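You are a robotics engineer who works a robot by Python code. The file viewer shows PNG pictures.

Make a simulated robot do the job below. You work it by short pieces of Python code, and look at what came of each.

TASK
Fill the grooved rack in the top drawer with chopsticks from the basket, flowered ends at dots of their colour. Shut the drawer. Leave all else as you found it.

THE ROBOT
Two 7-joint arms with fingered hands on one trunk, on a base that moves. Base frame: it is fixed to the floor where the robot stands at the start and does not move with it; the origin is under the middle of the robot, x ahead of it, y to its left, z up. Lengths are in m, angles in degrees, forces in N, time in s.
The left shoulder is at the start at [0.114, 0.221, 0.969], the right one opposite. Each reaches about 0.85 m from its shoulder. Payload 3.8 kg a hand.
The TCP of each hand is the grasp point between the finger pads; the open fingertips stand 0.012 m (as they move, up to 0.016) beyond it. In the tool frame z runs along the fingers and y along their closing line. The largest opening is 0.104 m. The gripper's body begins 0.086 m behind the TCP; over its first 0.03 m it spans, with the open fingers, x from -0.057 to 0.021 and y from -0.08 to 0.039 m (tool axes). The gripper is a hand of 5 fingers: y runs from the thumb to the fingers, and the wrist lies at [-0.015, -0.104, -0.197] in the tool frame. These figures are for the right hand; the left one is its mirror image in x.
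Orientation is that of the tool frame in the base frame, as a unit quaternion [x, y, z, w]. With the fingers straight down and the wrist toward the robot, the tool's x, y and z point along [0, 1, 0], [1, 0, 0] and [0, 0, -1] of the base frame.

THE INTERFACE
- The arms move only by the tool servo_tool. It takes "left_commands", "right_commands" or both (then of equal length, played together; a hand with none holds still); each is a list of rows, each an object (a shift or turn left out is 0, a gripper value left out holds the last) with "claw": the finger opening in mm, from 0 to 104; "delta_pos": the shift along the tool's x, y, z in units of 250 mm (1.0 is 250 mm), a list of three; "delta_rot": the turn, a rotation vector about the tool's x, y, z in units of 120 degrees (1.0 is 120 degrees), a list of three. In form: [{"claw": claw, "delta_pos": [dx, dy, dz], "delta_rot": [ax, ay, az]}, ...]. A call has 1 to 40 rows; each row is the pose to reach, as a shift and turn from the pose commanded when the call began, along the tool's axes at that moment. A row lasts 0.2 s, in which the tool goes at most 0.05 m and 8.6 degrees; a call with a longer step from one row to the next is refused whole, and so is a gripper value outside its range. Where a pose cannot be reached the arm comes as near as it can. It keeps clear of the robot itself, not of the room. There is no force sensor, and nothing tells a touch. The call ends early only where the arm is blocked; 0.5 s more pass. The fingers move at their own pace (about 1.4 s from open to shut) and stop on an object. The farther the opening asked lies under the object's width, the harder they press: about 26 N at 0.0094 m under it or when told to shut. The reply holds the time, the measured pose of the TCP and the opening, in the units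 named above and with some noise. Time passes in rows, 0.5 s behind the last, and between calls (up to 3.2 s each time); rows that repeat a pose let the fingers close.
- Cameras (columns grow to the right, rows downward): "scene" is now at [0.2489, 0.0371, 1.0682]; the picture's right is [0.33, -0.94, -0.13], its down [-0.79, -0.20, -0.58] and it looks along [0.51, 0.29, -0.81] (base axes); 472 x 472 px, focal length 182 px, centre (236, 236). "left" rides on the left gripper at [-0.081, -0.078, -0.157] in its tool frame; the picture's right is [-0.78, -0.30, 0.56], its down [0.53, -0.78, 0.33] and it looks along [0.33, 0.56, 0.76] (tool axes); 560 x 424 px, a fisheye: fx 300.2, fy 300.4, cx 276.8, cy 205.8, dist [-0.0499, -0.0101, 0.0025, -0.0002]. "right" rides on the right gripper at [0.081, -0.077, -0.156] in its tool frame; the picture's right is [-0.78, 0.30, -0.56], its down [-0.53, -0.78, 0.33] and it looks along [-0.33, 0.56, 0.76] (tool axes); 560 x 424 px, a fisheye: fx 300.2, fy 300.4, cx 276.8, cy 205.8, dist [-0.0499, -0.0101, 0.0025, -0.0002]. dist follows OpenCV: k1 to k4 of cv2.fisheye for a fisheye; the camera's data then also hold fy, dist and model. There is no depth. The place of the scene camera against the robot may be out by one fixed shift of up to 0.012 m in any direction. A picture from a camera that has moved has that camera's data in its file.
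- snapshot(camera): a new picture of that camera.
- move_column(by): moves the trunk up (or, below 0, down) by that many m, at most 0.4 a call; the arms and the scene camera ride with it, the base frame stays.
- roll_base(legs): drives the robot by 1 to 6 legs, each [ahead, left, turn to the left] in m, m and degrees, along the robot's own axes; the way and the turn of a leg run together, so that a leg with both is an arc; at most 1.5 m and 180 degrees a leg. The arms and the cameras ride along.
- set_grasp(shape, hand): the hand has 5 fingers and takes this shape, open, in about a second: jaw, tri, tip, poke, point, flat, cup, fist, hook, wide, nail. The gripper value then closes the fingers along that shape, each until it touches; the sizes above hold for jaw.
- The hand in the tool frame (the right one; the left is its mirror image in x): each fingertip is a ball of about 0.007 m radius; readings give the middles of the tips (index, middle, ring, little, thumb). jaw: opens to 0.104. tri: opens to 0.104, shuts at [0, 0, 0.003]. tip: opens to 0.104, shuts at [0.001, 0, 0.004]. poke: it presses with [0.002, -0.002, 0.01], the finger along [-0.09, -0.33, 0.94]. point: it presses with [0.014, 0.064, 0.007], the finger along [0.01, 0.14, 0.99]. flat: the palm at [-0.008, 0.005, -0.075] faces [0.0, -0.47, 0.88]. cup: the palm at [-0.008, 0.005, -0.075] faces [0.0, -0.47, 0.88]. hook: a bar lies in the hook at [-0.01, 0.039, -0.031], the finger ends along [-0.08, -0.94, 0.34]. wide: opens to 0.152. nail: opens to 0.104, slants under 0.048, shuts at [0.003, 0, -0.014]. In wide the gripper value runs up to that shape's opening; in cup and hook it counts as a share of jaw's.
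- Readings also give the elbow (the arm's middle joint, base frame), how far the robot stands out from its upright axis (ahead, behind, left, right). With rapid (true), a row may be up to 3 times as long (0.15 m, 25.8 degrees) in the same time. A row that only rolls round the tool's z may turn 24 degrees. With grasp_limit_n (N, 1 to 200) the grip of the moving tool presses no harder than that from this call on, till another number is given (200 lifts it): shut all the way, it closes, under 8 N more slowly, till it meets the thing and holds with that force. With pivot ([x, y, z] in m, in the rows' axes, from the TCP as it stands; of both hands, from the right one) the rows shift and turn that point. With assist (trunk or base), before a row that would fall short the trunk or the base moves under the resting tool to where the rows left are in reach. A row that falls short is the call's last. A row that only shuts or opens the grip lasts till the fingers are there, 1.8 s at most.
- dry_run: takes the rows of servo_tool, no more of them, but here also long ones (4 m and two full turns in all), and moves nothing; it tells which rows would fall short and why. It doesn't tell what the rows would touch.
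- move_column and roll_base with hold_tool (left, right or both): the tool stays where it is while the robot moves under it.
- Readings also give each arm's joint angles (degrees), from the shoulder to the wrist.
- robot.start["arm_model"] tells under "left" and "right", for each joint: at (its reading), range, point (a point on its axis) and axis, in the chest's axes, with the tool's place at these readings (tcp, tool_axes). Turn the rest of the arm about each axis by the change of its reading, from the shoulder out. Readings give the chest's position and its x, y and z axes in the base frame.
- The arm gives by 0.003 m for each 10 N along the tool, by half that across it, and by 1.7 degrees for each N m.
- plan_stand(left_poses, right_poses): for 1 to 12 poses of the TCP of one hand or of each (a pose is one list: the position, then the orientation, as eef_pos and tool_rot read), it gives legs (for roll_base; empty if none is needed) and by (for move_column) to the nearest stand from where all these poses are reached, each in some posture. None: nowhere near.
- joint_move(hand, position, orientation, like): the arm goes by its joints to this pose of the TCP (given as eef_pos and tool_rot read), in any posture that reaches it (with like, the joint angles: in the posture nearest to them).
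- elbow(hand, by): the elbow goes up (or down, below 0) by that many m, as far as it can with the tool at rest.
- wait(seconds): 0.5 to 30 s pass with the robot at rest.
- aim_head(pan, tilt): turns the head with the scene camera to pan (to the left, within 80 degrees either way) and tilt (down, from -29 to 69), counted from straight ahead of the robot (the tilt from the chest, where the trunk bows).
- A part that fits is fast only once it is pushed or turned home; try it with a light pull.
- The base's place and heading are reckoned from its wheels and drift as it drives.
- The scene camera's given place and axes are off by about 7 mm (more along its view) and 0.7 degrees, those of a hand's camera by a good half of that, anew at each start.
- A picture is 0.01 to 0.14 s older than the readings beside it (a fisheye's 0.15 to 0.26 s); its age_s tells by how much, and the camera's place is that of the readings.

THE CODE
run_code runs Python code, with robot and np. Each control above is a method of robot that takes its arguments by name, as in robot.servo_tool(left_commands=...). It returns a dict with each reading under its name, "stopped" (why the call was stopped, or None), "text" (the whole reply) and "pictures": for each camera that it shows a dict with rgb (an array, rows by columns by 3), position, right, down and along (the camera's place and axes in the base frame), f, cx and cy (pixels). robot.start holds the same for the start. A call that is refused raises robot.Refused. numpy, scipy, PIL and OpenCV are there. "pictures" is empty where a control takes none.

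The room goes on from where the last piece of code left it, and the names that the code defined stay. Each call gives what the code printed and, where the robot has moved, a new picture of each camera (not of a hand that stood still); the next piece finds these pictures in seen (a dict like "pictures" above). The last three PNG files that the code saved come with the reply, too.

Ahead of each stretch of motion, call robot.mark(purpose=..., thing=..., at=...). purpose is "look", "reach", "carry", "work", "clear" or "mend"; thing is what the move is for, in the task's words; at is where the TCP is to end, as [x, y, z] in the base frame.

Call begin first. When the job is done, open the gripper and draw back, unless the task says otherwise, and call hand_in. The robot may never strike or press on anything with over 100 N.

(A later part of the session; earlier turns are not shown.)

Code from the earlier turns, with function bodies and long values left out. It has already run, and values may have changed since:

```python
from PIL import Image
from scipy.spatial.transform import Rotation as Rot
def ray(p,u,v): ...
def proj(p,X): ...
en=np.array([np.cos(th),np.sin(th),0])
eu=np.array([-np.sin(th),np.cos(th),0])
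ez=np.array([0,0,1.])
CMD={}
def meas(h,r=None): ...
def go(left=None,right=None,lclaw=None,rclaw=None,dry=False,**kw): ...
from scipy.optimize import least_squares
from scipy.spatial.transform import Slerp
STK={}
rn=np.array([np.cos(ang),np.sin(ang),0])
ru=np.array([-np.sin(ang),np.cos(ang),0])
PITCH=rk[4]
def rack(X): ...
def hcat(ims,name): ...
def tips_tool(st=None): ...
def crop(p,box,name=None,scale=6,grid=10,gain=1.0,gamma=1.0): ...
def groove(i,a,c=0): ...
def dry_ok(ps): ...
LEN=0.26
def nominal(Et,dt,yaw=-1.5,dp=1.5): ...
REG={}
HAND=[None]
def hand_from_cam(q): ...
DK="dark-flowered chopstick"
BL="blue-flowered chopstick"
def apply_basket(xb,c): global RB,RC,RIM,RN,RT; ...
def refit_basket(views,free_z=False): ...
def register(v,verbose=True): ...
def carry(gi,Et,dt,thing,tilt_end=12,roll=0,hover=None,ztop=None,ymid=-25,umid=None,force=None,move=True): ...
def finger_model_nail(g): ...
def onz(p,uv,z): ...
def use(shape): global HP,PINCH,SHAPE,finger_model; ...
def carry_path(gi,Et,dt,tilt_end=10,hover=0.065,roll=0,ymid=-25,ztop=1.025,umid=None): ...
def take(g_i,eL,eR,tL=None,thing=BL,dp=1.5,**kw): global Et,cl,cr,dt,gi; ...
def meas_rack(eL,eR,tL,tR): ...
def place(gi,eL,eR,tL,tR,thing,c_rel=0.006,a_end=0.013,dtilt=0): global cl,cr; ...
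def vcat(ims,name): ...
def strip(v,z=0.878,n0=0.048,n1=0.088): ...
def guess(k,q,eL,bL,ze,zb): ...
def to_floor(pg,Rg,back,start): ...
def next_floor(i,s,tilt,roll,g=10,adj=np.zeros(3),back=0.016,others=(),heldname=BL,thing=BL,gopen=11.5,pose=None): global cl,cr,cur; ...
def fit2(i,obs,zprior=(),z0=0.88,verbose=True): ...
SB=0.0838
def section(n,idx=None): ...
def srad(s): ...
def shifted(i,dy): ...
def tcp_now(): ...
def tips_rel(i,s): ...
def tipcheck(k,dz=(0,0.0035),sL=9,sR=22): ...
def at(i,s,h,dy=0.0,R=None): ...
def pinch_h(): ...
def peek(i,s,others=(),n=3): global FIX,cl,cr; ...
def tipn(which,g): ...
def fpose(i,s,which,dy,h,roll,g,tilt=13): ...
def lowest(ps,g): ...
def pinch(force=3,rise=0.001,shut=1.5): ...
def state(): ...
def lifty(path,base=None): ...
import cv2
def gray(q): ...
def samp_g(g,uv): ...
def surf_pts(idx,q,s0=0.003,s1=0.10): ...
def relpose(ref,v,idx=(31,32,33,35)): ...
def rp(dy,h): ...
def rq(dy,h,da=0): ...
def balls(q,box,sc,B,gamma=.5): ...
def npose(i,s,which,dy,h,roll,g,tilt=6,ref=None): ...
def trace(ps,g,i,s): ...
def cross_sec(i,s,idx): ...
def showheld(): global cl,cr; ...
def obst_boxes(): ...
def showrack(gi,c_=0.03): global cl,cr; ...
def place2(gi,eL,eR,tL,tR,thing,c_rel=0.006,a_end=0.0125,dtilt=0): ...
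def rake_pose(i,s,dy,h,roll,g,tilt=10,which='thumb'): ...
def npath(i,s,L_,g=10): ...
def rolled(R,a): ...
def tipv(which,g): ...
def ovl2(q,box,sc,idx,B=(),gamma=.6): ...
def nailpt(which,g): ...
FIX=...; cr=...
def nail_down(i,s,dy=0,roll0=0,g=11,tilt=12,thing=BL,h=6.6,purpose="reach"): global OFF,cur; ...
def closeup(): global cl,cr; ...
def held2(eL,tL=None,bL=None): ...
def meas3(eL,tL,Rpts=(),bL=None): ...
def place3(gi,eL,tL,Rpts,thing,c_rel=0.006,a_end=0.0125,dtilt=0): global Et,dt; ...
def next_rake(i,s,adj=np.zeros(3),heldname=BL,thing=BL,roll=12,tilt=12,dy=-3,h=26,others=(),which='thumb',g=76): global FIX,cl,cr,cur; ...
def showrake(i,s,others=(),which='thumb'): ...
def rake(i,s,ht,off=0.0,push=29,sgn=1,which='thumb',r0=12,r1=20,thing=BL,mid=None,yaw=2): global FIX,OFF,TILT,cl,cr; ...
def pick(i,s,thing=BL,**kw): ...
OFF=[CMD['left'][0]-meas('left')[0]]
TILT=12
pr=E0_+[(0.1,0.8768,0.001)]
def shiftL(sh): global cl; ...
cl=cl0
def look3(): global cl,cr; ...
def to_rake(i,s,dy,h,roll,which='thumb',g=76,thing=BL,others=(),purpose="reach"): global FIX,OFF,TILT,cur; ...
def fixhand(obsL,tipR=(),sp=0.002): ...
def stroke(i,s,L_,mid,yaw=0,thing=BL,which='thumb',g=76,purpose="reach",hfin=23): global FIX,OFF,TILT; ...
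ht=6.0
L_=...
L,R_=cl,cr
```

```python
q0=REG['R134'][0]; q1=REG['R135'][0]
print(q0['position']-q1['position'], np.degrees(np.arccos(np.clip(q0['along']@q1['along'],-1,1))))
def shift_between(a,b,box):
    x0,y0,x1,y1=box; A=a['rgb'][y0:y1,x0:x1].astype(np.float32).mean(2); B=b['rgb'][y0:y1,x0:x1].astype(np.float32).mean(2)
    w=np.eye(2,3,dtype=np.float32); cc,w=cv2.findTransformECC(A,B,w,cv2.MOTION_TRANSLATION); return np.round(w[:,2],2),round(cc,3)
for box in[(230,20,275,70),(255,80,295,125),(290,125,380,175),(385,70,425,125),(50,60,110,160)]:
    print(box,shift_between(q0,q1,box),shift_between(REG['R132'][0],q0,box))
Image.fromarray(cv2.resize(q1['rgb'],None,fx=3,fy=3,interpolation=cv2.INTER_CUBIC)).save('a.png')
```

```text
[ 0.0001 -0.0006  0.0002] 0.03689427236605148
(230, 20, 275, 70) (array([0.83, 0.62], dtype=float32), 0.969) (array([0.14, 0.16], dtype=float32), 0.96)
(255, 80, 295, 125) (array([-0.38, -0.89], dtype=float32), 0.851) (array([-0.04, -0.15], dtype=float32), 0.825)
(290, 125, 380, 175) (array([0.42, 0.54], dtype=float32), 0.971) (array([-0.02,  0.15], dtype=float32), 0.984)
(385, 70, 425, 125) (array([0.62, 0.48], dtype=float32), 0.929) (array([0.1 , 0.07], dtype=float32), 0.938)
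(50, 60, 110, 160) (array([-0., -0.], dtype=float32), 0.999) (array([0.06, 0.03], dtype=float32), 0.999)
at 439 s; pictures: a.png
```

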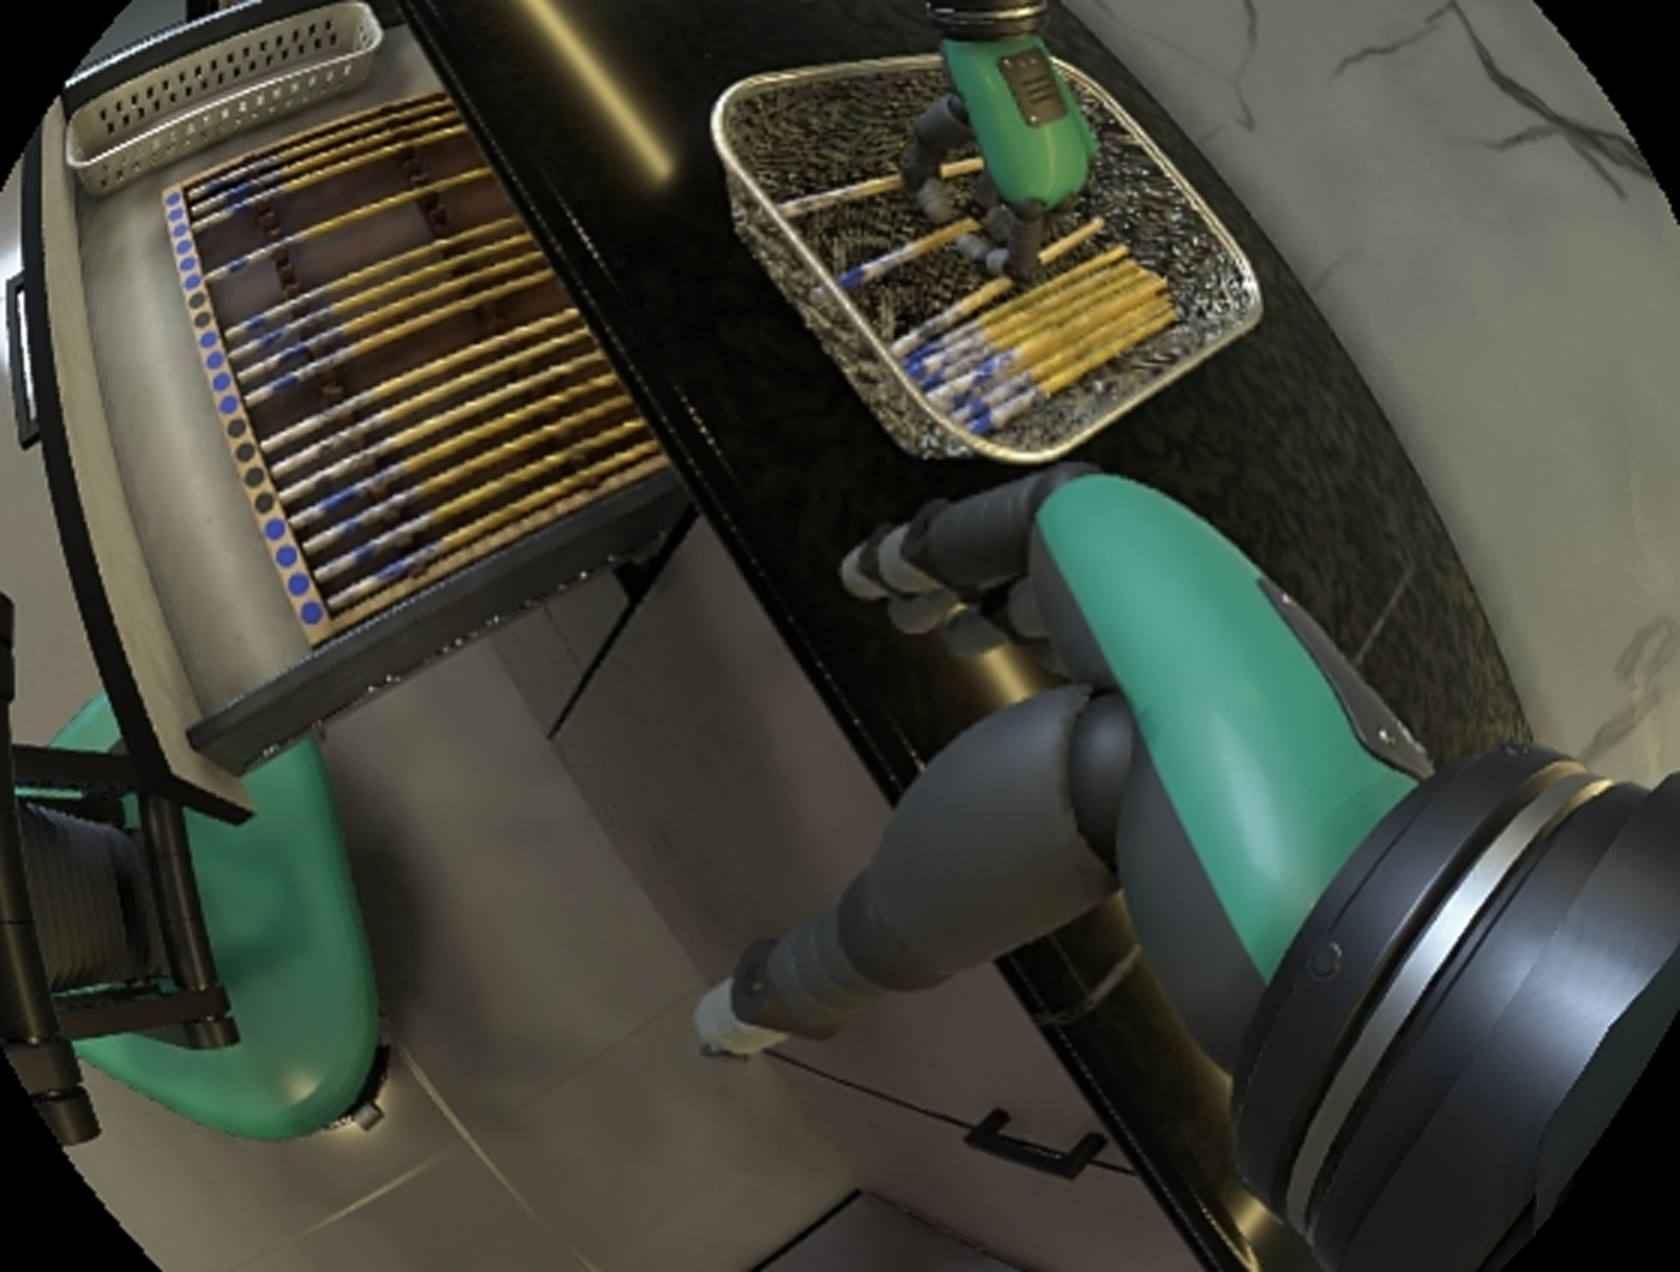

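```python
def move_basket(views,keep=()):
    xb,c=refit_basket(views); apply_basket(xb,c); W=Rot.from_rotvec(ez*xb[2])
    for i in STK:
        if i not in keep: E,d=STK[i]; STK[i]=(c+W.apply(E-c)+xb[0]*en+xb[1]*eu,W.apply(d))
move_basket(['R135'])
cr=register('R135'); cl=REG['L135'][0]; HAND[0]=hand_from_cam(cl)
fixhand([(35,338.5,306,SB),(35,189.5,362,LEN),(30,283,171.5,SB)],[('thumb',313,70),('index',321.5,81)])
L,R_=cl,cr
fit2(34,[(L,414,155,0),(L,309,240,SB),(R_,304.5,82.7,SB),(L,177.5,332.5,LEN),(R_,283,93,None),(R_,320,75.5,None)],pr)
fit2(33,[(L,376,102,0),(L,289,185,SB),(R_,319,104,SB),(R_,367,73.5,LEN),(R_,299,116,None),(R_,335,94,None),(L,266,207,None)],pr)
cross_sec(34,0.1,[35,34,33,30,23,22,20]); print(tips_rel(34,0.099))
hcat([ovl2(cl,(230,80,440,290),4.5,(34,33,30),[]),ovl2(cr,(275,50,375,125),10,(34,33,30,35),[(x,0.007) for x in tips_tool()[:2]])],'a.png')
```

```text
basket dn,du mm [ 1.39 -1.49] yaw 0.33 [0.23]
R135 rim 89 0.27 dots 20 0.12 tcp shift [-2.9  0.7  0.4]
shift [-0.8  0.3  1.2] res [-1.2  1.4 -0.8 -0.8 -2.1 -2.   3.3  2.2  1.2  1.  -2.2  1.4 -1. ]
34 E [ 0.0669 -0.2817  0.874 ] band [ 0.1502 -0.2722  0.876 ] tip [ 0.3251 -0.252   0.8802] yaw 6.6 chi 3.0
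33 E [ 0.0689 -0.3294  0.8732] band [ 0.1517 -0.3166  0.875 ] tip [ 0.3258 -0.2896  0.879 ] yaw 8.8 chi 6.5
35: -46.3/8.8  34: 0.0/5.4  33: 43.5/4.5  30: 59.6/6.9  23: 68.2/6.7  22: 70.6/13.7  20: 88.6/21.0
[(15.9, 23.0), (-9.6, 25.9)]
at 439 s; pictures: a.png
```

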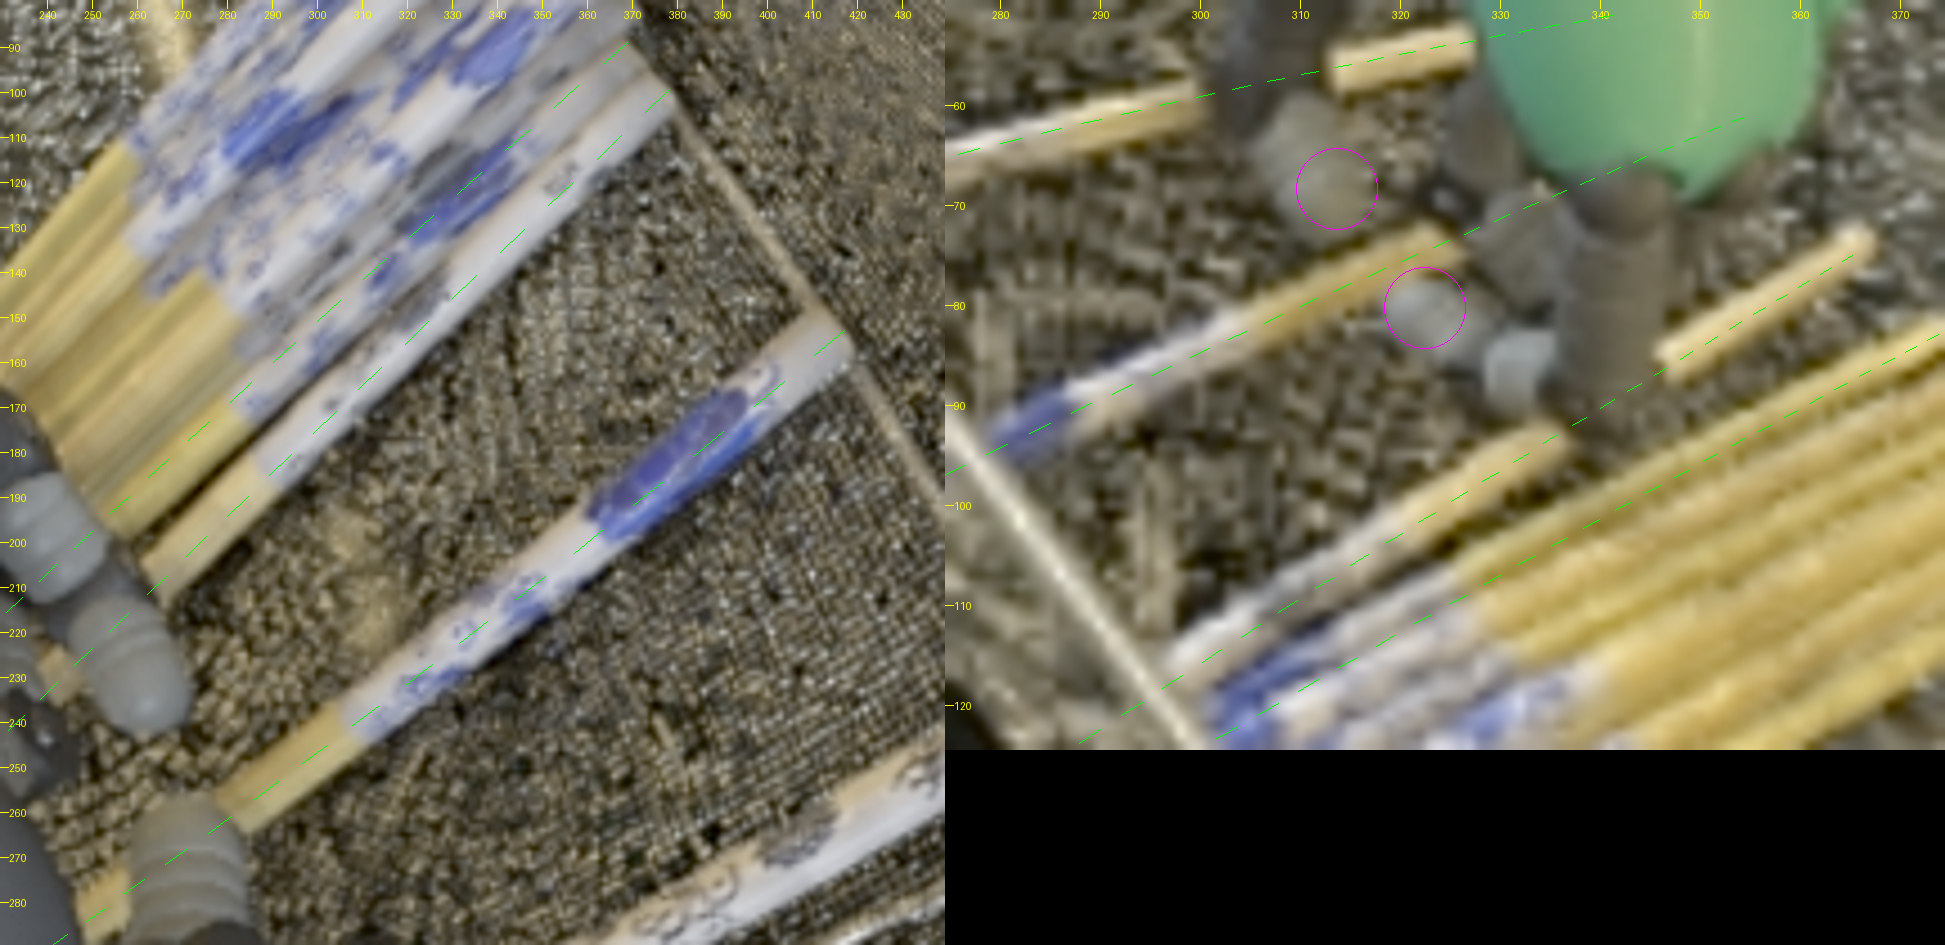

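```python
shiftL((0,0,-1.0)); L=cl
fit2(34,[(L,414,155,0),(L,309,240,SB),(R_,304.5,82.7,SB),(L,177.5,332.5,LEN),(R_,283,93,None),(R_,320,75.5,None)],pr)
fit2(33,[(L,376,102,0),(L,289,185,SB),(R_,319,104,SB),(R_,299,116,None),(R_,335,94,None),(R_,360,78,None),(L,266,207,None)],pr)
print(tips_rel(34,0.099))
pick(34,0.099,thing=BL,dy=0.8)
```

```text
34 E [ 0.0669 -0.2815  0.8739] band [ 0.1501 -0.272   0.8757] tip [ 0.3251 -0.252   0.8793] yaw 6.5 chi 3.0
33 E [ 0.0689 -0.3291  0.8736] band [ 0.1517 -0.3163  0.8742] tip [ 0.3259 -0.2895  0.8755] yaw 8.8 chi 5.5
[(16.1, 22.0), (-9.5, 24.9)]
  ip -35.2/12.7  thumb -12.2/ 7.3  index  13.8/ 6.0  dip  30.8/ 8.6
t 441.9 stopped None
  left [0.7264, 0.146, 0.8658] [0.983, 0.154, 0.102, -0.014] gap 0.0052 q [52.7, 17.7, -18.2, 38.4, 58.4, -64.6, -80.1] elb [0.3428, 0.2521, 1.1069]
  right [0.4726, -0.1025, 1.0181] [0.402, 0.91, -0.034, -0.091] gap 0.1038 q [83.4, 44.2, -86.6, 109.2, -97.6, 59.4, -162.6] elb [0.2396, -0.4445, 1.2301]
  err left [0.2456 0.6129 2.9147] 0.36
z 0.8658 gap 5.2 apart 19.4 [[-4.1, 8.1, -13.6], [-3.4, -11.1, -16.0], [8.2, -4.3, -50.9]]
t 444.3 stopped None
  left [0.7106, 0.1517, 0.9548] [0.983, 0.154, 0.103, -0.015] gap 0.0039 q [49.0, 24.1, -16.9, 60.6, 57.8, -76.3, -66.6] elb [0.3278, 0.2836, 1.1035]
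  right [0.4726, -0.1026, 1.0181] [0.402, 0.91, -0.034, -0.091] gap 0.1038 q [83.4, 44.2, -86.6, 109.2, -97.6, 59.4, -162.6] elb [0.2396, -0.4445, 1.2301]
  err left [ 0.989   0.6283 -0.0853] 0.28
z 0.9548 gap 3.9 apart 18.0 [[-4.1, 8.1, -13.6], [-3.6, -9.8, -15.1], [8.9, -1.2, -56.9]]
L136 rim 82 0.14 dots 0 0.00 tcp shift [-0.9 -0.7 -0.4]
R136 rim 85 0.29 dots 20 0.10 tcp shift [-3.   0.8  0.4]
at 444 s; pictures: scene, left, a.png
```

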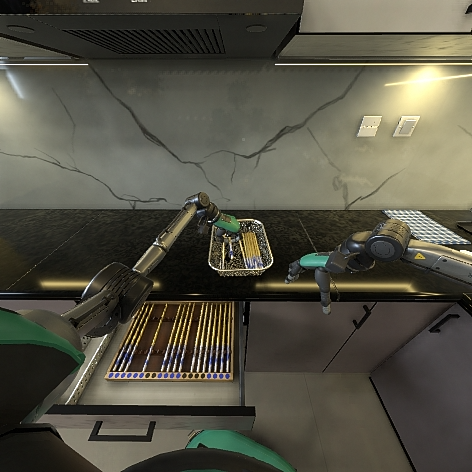

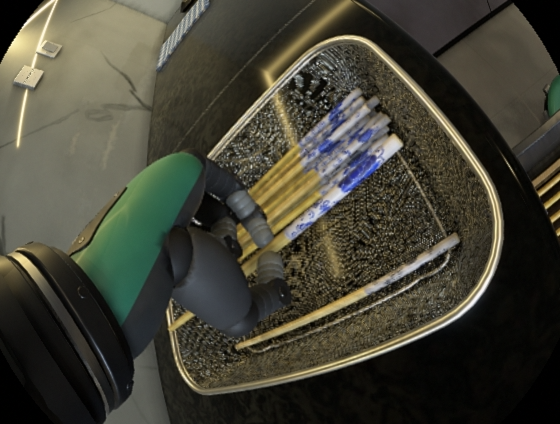

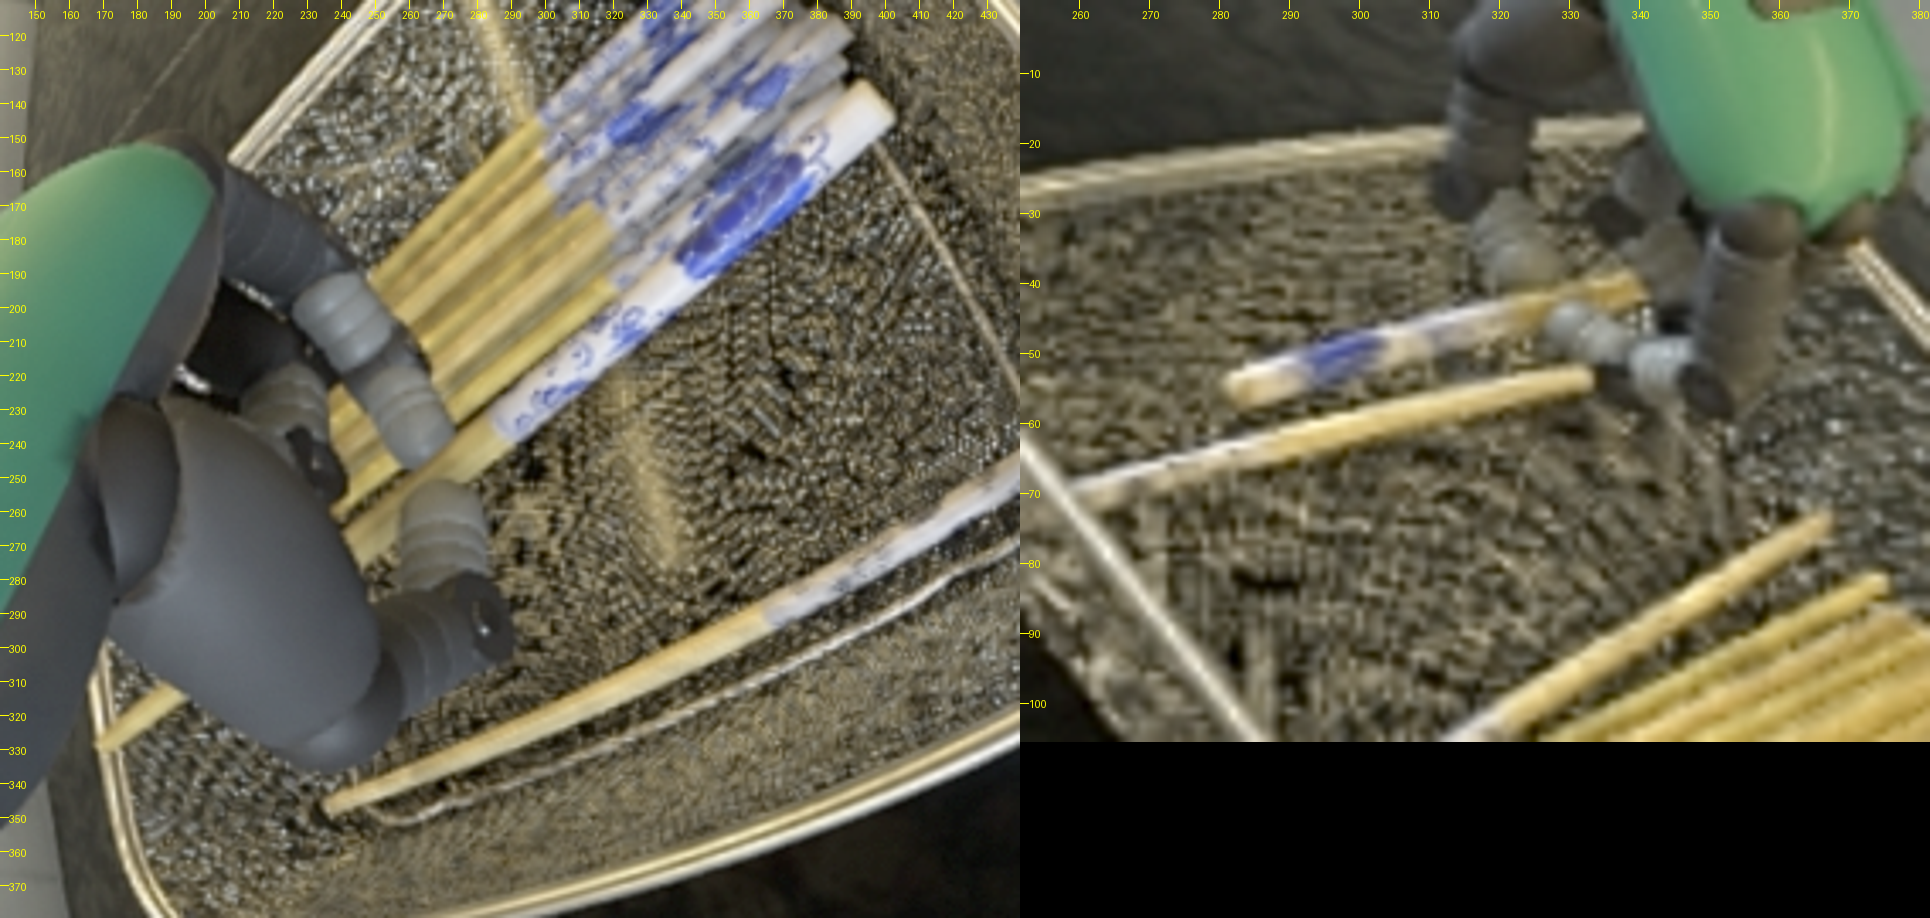

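```python
Et,dt=held2((397.5,138),(168,329)); del STK[34]; gi=3
yw=np.degrees(np.arctan2(dt[1],dt[0]))
if carry(gi,*nominal(Et,dt,yaw=yw,dp=0),BL,tilt_end=10,roll=-2,ymid=34): state(); showrack(gi)
```

```text
s 0.1013 yaw -0.1 pitch 12.7 pin [-0.003  -0.0015 -0.0123] end in R [283.1806  54.6594]
hover 0.035 ztop 0.987 [('s-counter', 0.017), ('s-front', 0.021), ('h-counter', 0.028), ('s-basket', 0.042)]
t 449.1 stopped None
  left [0.4034, 0.4171, 0.7165] [0.992, 0.096, 0.083, -0.026] gap 0.0024 q [-13.6, 33.9, 22.5, 73.0, 76.2, -75.1, -113.9] elb [0.0878, 0.3815, 1.0295]
  right [0.4726, -0.1024, 1.0182] [0.402, 0.91, -0.034, -0.091] gap 0.1038 q [83.4, 44.2, -86.6, 109.2, -97.6, 59.4, -162.6] elb [0.2396, -0.4445, 1.2301]
  err left [-0.7654 -1.3033  2.6598] 0.27
[[-0.0036  0.0069 -0.0135]
 [-0.0032 -0.01   -0.0157]]
z 0.7165 gap 2.4 apart 17.0 [[-3.6, 6.9, -13.5], [-3.2, -10.0, -15.7], [8.9, -1.2, -56.9]]
L137 rim 0 0.00 dots 17 0.03 tcp shift [-0.5 -0.7  1.1]
R137 rim 103 0.36 dots 20 0.11 tcp shift [-2.9  0.7  0.4]
expect end [397.5 138. ] [62.4062 67.1403] far [191.5307 310.7384] [154.5997  37.8555]
at 449 s; pictures: scene, left, a.png
```

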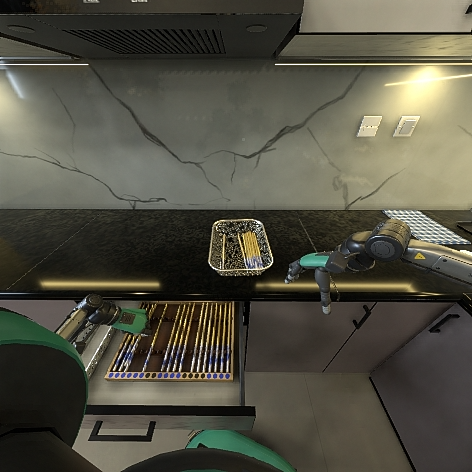

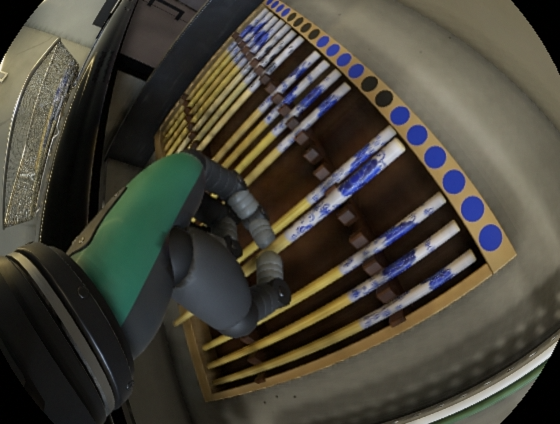

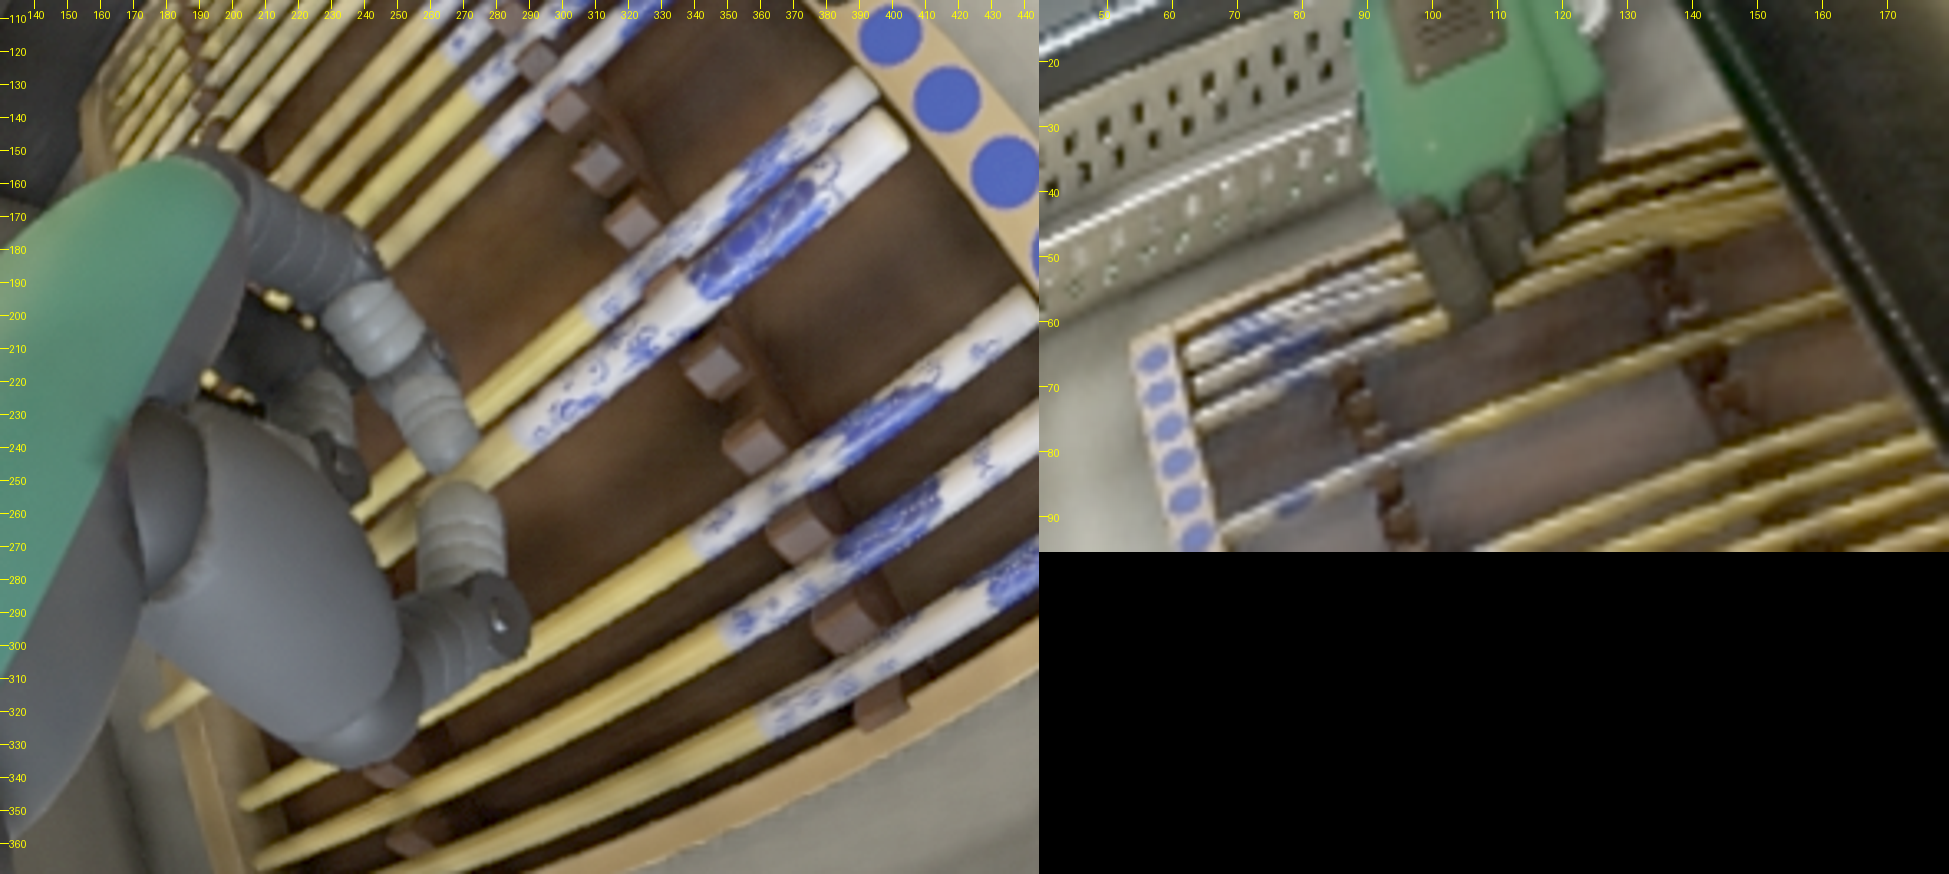

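```python
meas3((400,143),(174,323.5),[(63,66.5),(78,62.5),(135,44.5)])
place3(3,(400,143),(174,323.5),[],BL,c_rel=0.0055)
```

```text
end [ 0.0121 -0.0586  0.0425] tip [ 0.2707 -0.0688  0.0215] res [-0.5 -0.4  2.4 -0.6  0.1 -2.3  1.9]
 bar 0.071 groove 3.04 height 0.0377
 bar 0.196 groove 3.29 height 0.0276
end [ 0.0121 -0.0557  0.0475] tip [ 0.2705 -0.0687  0.0216] res [0.  0.  0.4 0.6]
 bar 0.071 groove 2.93 height 0.0416
 bar 0.196 groove 3.24 height 0.0291
s 0.1009 dyaw 2.9 shift [ 0.0006  0.0007 -0.032 ] slope 5.7 pin [-0.0035 -0.0025 -0.0116]
[('h-counter', 0.029), ('h-front', 0.062)]
t 451.0 stopped None
  left [0.406, 0.4193, 0.6828] [0.989, 0.122, 0.084, -0.028] gap 0.0024 q [-10.2, 32.1, 21.1, 65.6, 75.5, -71.3, -117.0] elb [0.097, 0.3698, 1.0217]
  right [0.4724, -0.1025, 1.0182] [0.402, 0.91, -0.034, -0.091] gap 0.1038 q [83.4, 44.2, -86.6, 109.2, -97.6, 59.4, -162.6] elb [0.2396, -0.4445, 1.2301]
  err left [ 1.3895 -0.1829  0.9377] 0.21
z 0.6828 gap 2.4 apart 17.0 [[-3.6, 6.9, -13.5], [-3.2, -10.0, -15.7], [8.9, -1.2, -56.9]]
L138 rim 0 0.00 dots 12 0.03 tcp shift [-0.3 -0.3  0.1]
R138 rim 104 0.34 dots 20 0.11 tcp shift [-2.9  0.8  0.4]
expect end [400. 143.] [64.7487 74.987 ] far [196.2668 307.0014] [152.6417  47.9828]
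at 451 s; pictures: scene, left, a.png
```

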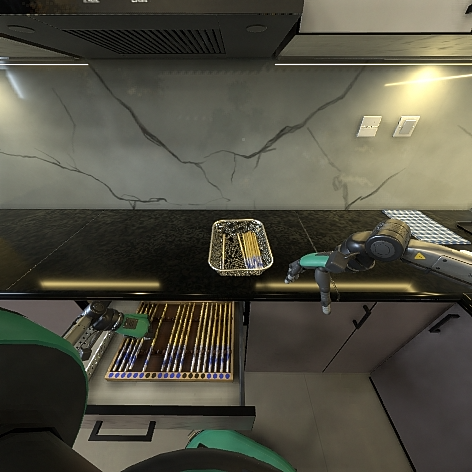

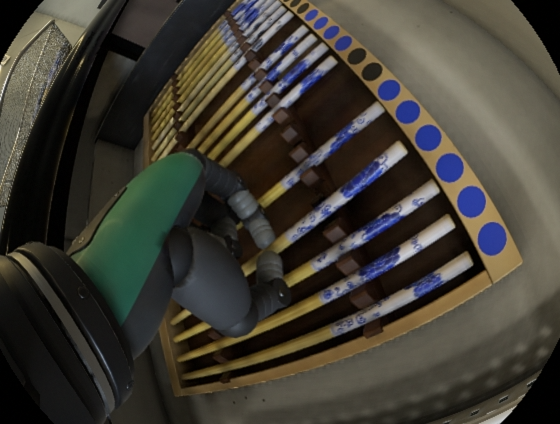

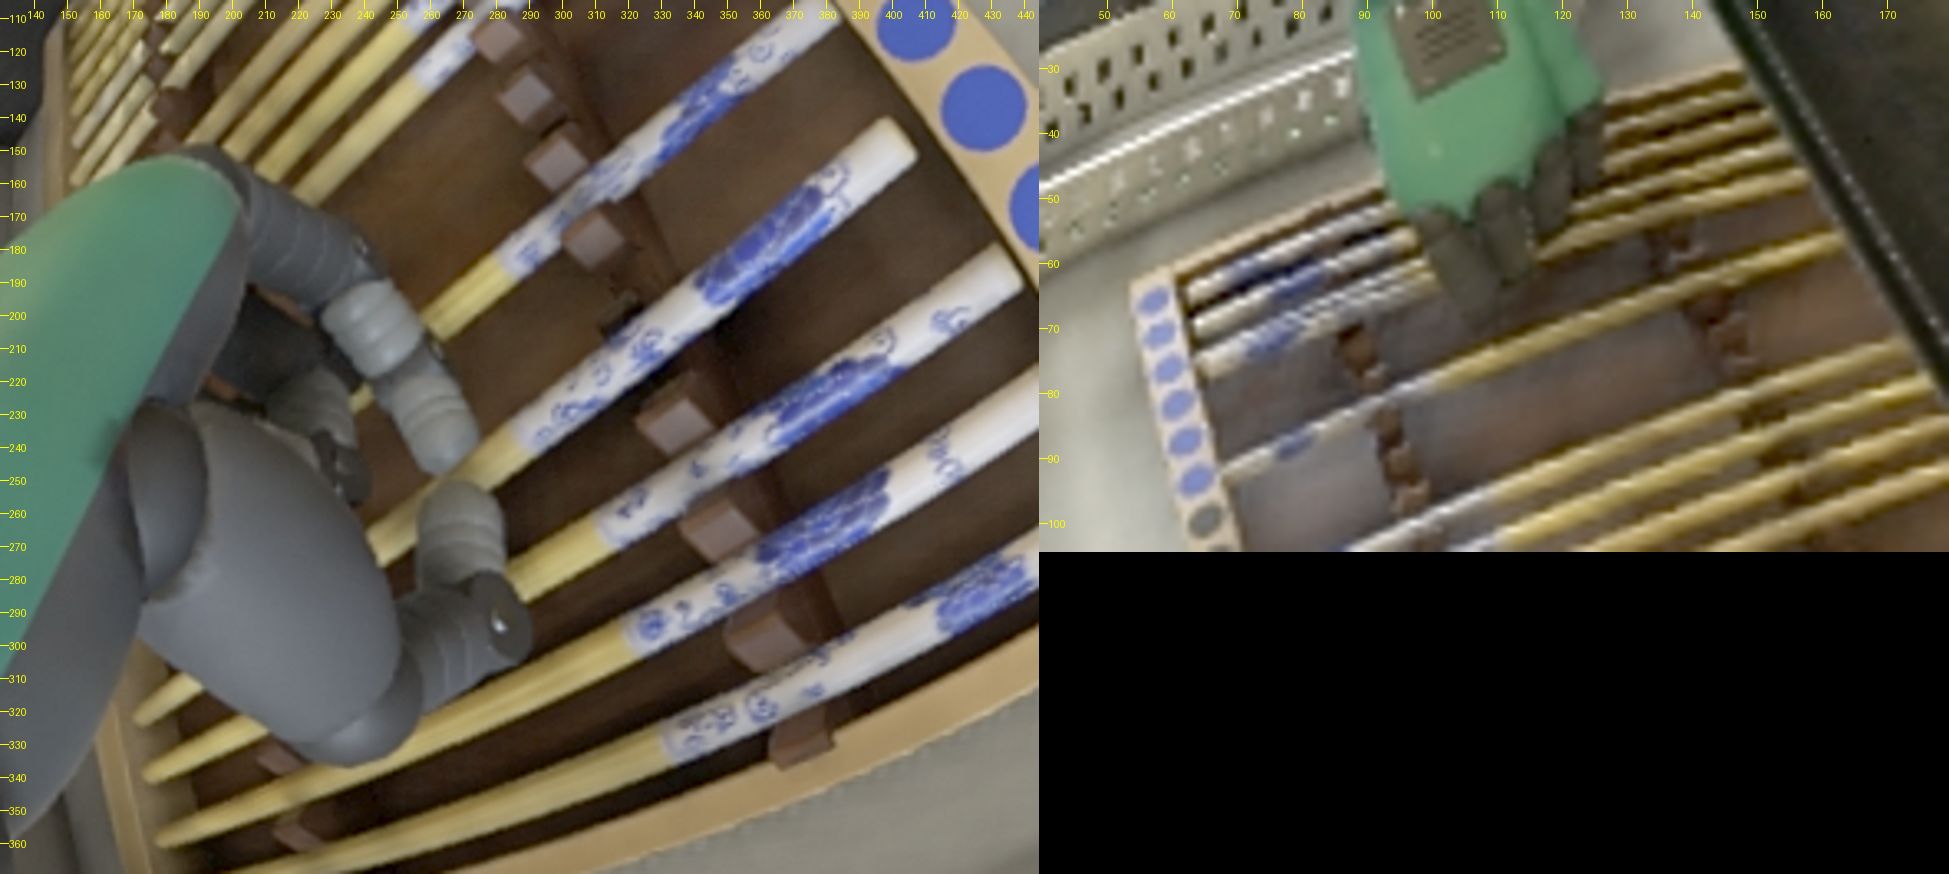

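```python
E,T,_,_=meas3((403,145.5),(171,323),[(65,76),(76,71.7),(97,63),(135,52.5)])
adj=groove(gi,0.0125,0)-E; adj=(adj@rn)*rn+(-rack((E+T)/2)[1]-PITCH*gi)*ru
print(adj)
if np.linalg.norm(adj)<0.003: next_rake(35,0.105,adj=adj,heldname=BL,thing=DK,roll=7,dy=-7,h=28,others=(33,))
```

```text
end [ 0.0133 -0.059   0.011 ] tip [ 0.2727 -0.0584 -0.0073] res [ 0.1 -0.1  0.8  0.5 -0.3 -0.6  1.4 -1.1]
 bar 0.071 groove 2.94 height 0.0069
 bar 0.196 groove 2.92 height -0.0019
[-0.0005 -0.0015 -0.    ]
[('h-counter', 0.047), ('h-front', 0.061), ('h-side', 0.089)] rim 0.018
t 457.2 stopped None
  left [0.7189, 0.1488, 0.9077] [0.985, 0.126, 0.108, 0.049] gap 0.0743 q [50.1, 21.5, -14.9, 46.4, 66.0, -70.8, -82.4] elb [0.335, 0.2696, 1.1033]
  right [0.4726, -0.1026, 1.0181] [0.402, 0.91, -0.034, -0.091] gap 0.1038 q [83.3, 44.1, -86.7, 109.1, -97.7, 59.3, -162.6] elb [0.2409, -0.4451, 1.2319]
  err left [ 1.2359 -0.8337  0.3991] 0.45
z 0.9077 gap 74.3 apart 91.1 [[0.4, 45.1, 3.4], [-0.3, -46.0, 2.4], [8.6, -3.7, -47.1]]
L139 rim 43 0.13 dots 0 0.00 tcp shift [-1.8  1.2  0.1]
R139 rim 84 0.29 dots 20 0.12 tcp shift [-2.9  0.7  0.4]
[(84.5, 38.8), (-6.1, 29.0)]
at 457 s; pictures: scene, left, a.png, b.png
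```

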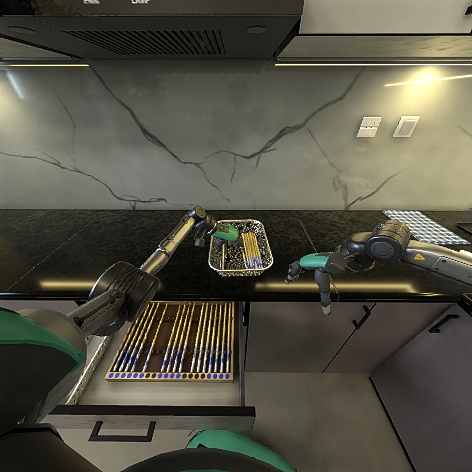

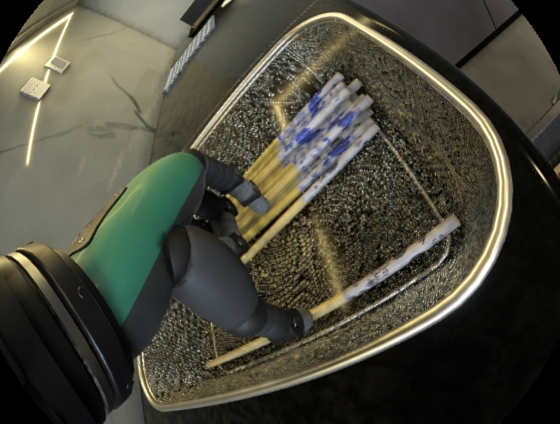

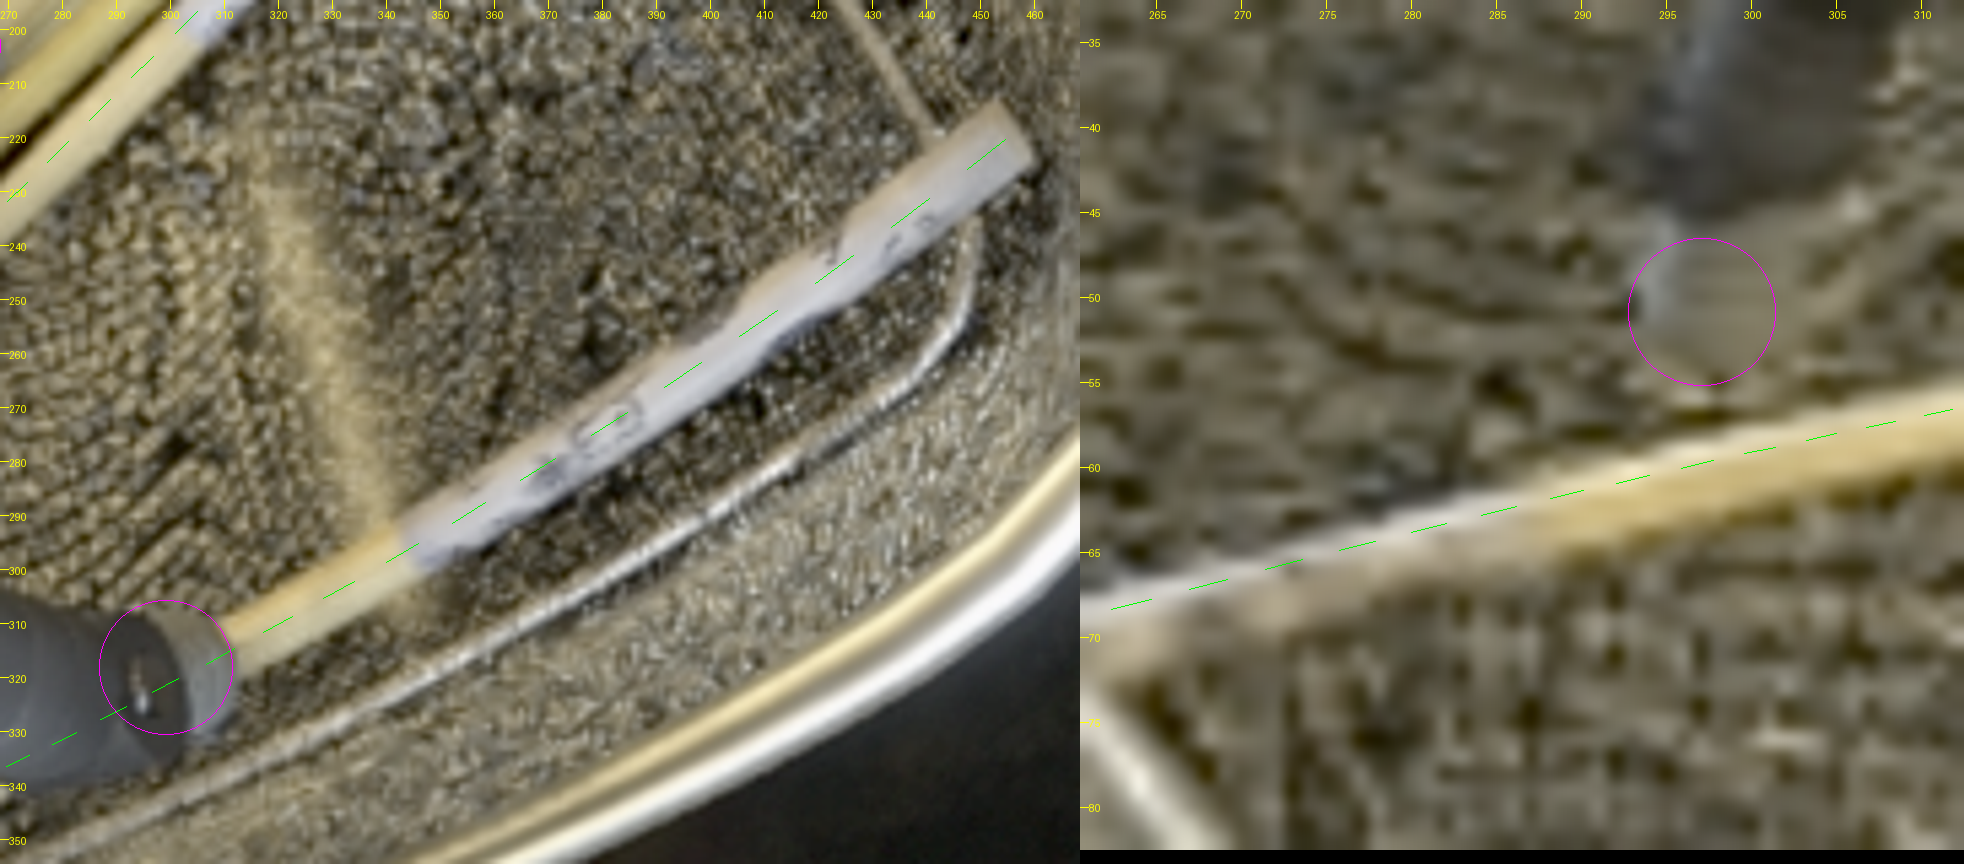

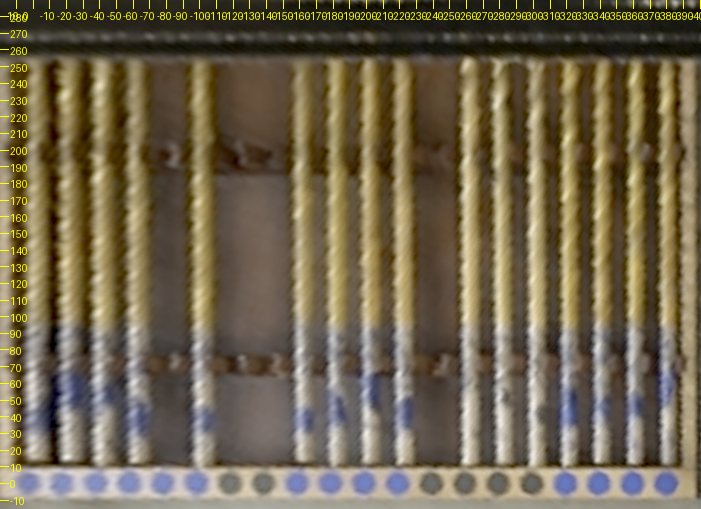

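```python
L_=[(-7,23,7),(-7.5,17,7),(-7,14,7),(-2,12.5,8),(7,11.7,11),(17,11,15),(25,10.7,18),(30,10.7,20),(31.5,12,20),(30.5,19,20)]
stroke(35,0.108,L_,mid=42,yaw=3.5,thing=DK)
```

```text
t 461.3 stopped None
  left [0.7283, 0.1491, 0.8818] [0.983, 0.148, 0.112, -0.011] gap 0.0108 q [51.9, 19.3, -18.5, 42.3, 59.4, -65.9, -79.2] elb [0.3404, 0.26, 1.1073]
  right [0.4726, -0.1025, 1.0181] [0.402, 0.91, -0.034, -0.091] gap 0.1038 q [83.3, 44.1, -86.7, 109.1, -97.7, 59.3, -162.6] elb [0.2409, -0.4451, 1.2319]
  err left [1.0304 0.3009 1.5798] 0.31
z 0.8818 gap 10.8 apart 26.0 [[-2.5, 12.3, -12.9], [-1.7, -13.6, -15.3], [8.6, -3.7, -47.1]]
L140 rim 14 0.11 dots 0 0.00 tcp shift [-0.3  0.7 -0.8]
R140 rim 89 0.30 dots 20 0.13 tcp shift [-3.   0.7  0.4]
at 461 s; pictures: scene, left, a.png
```

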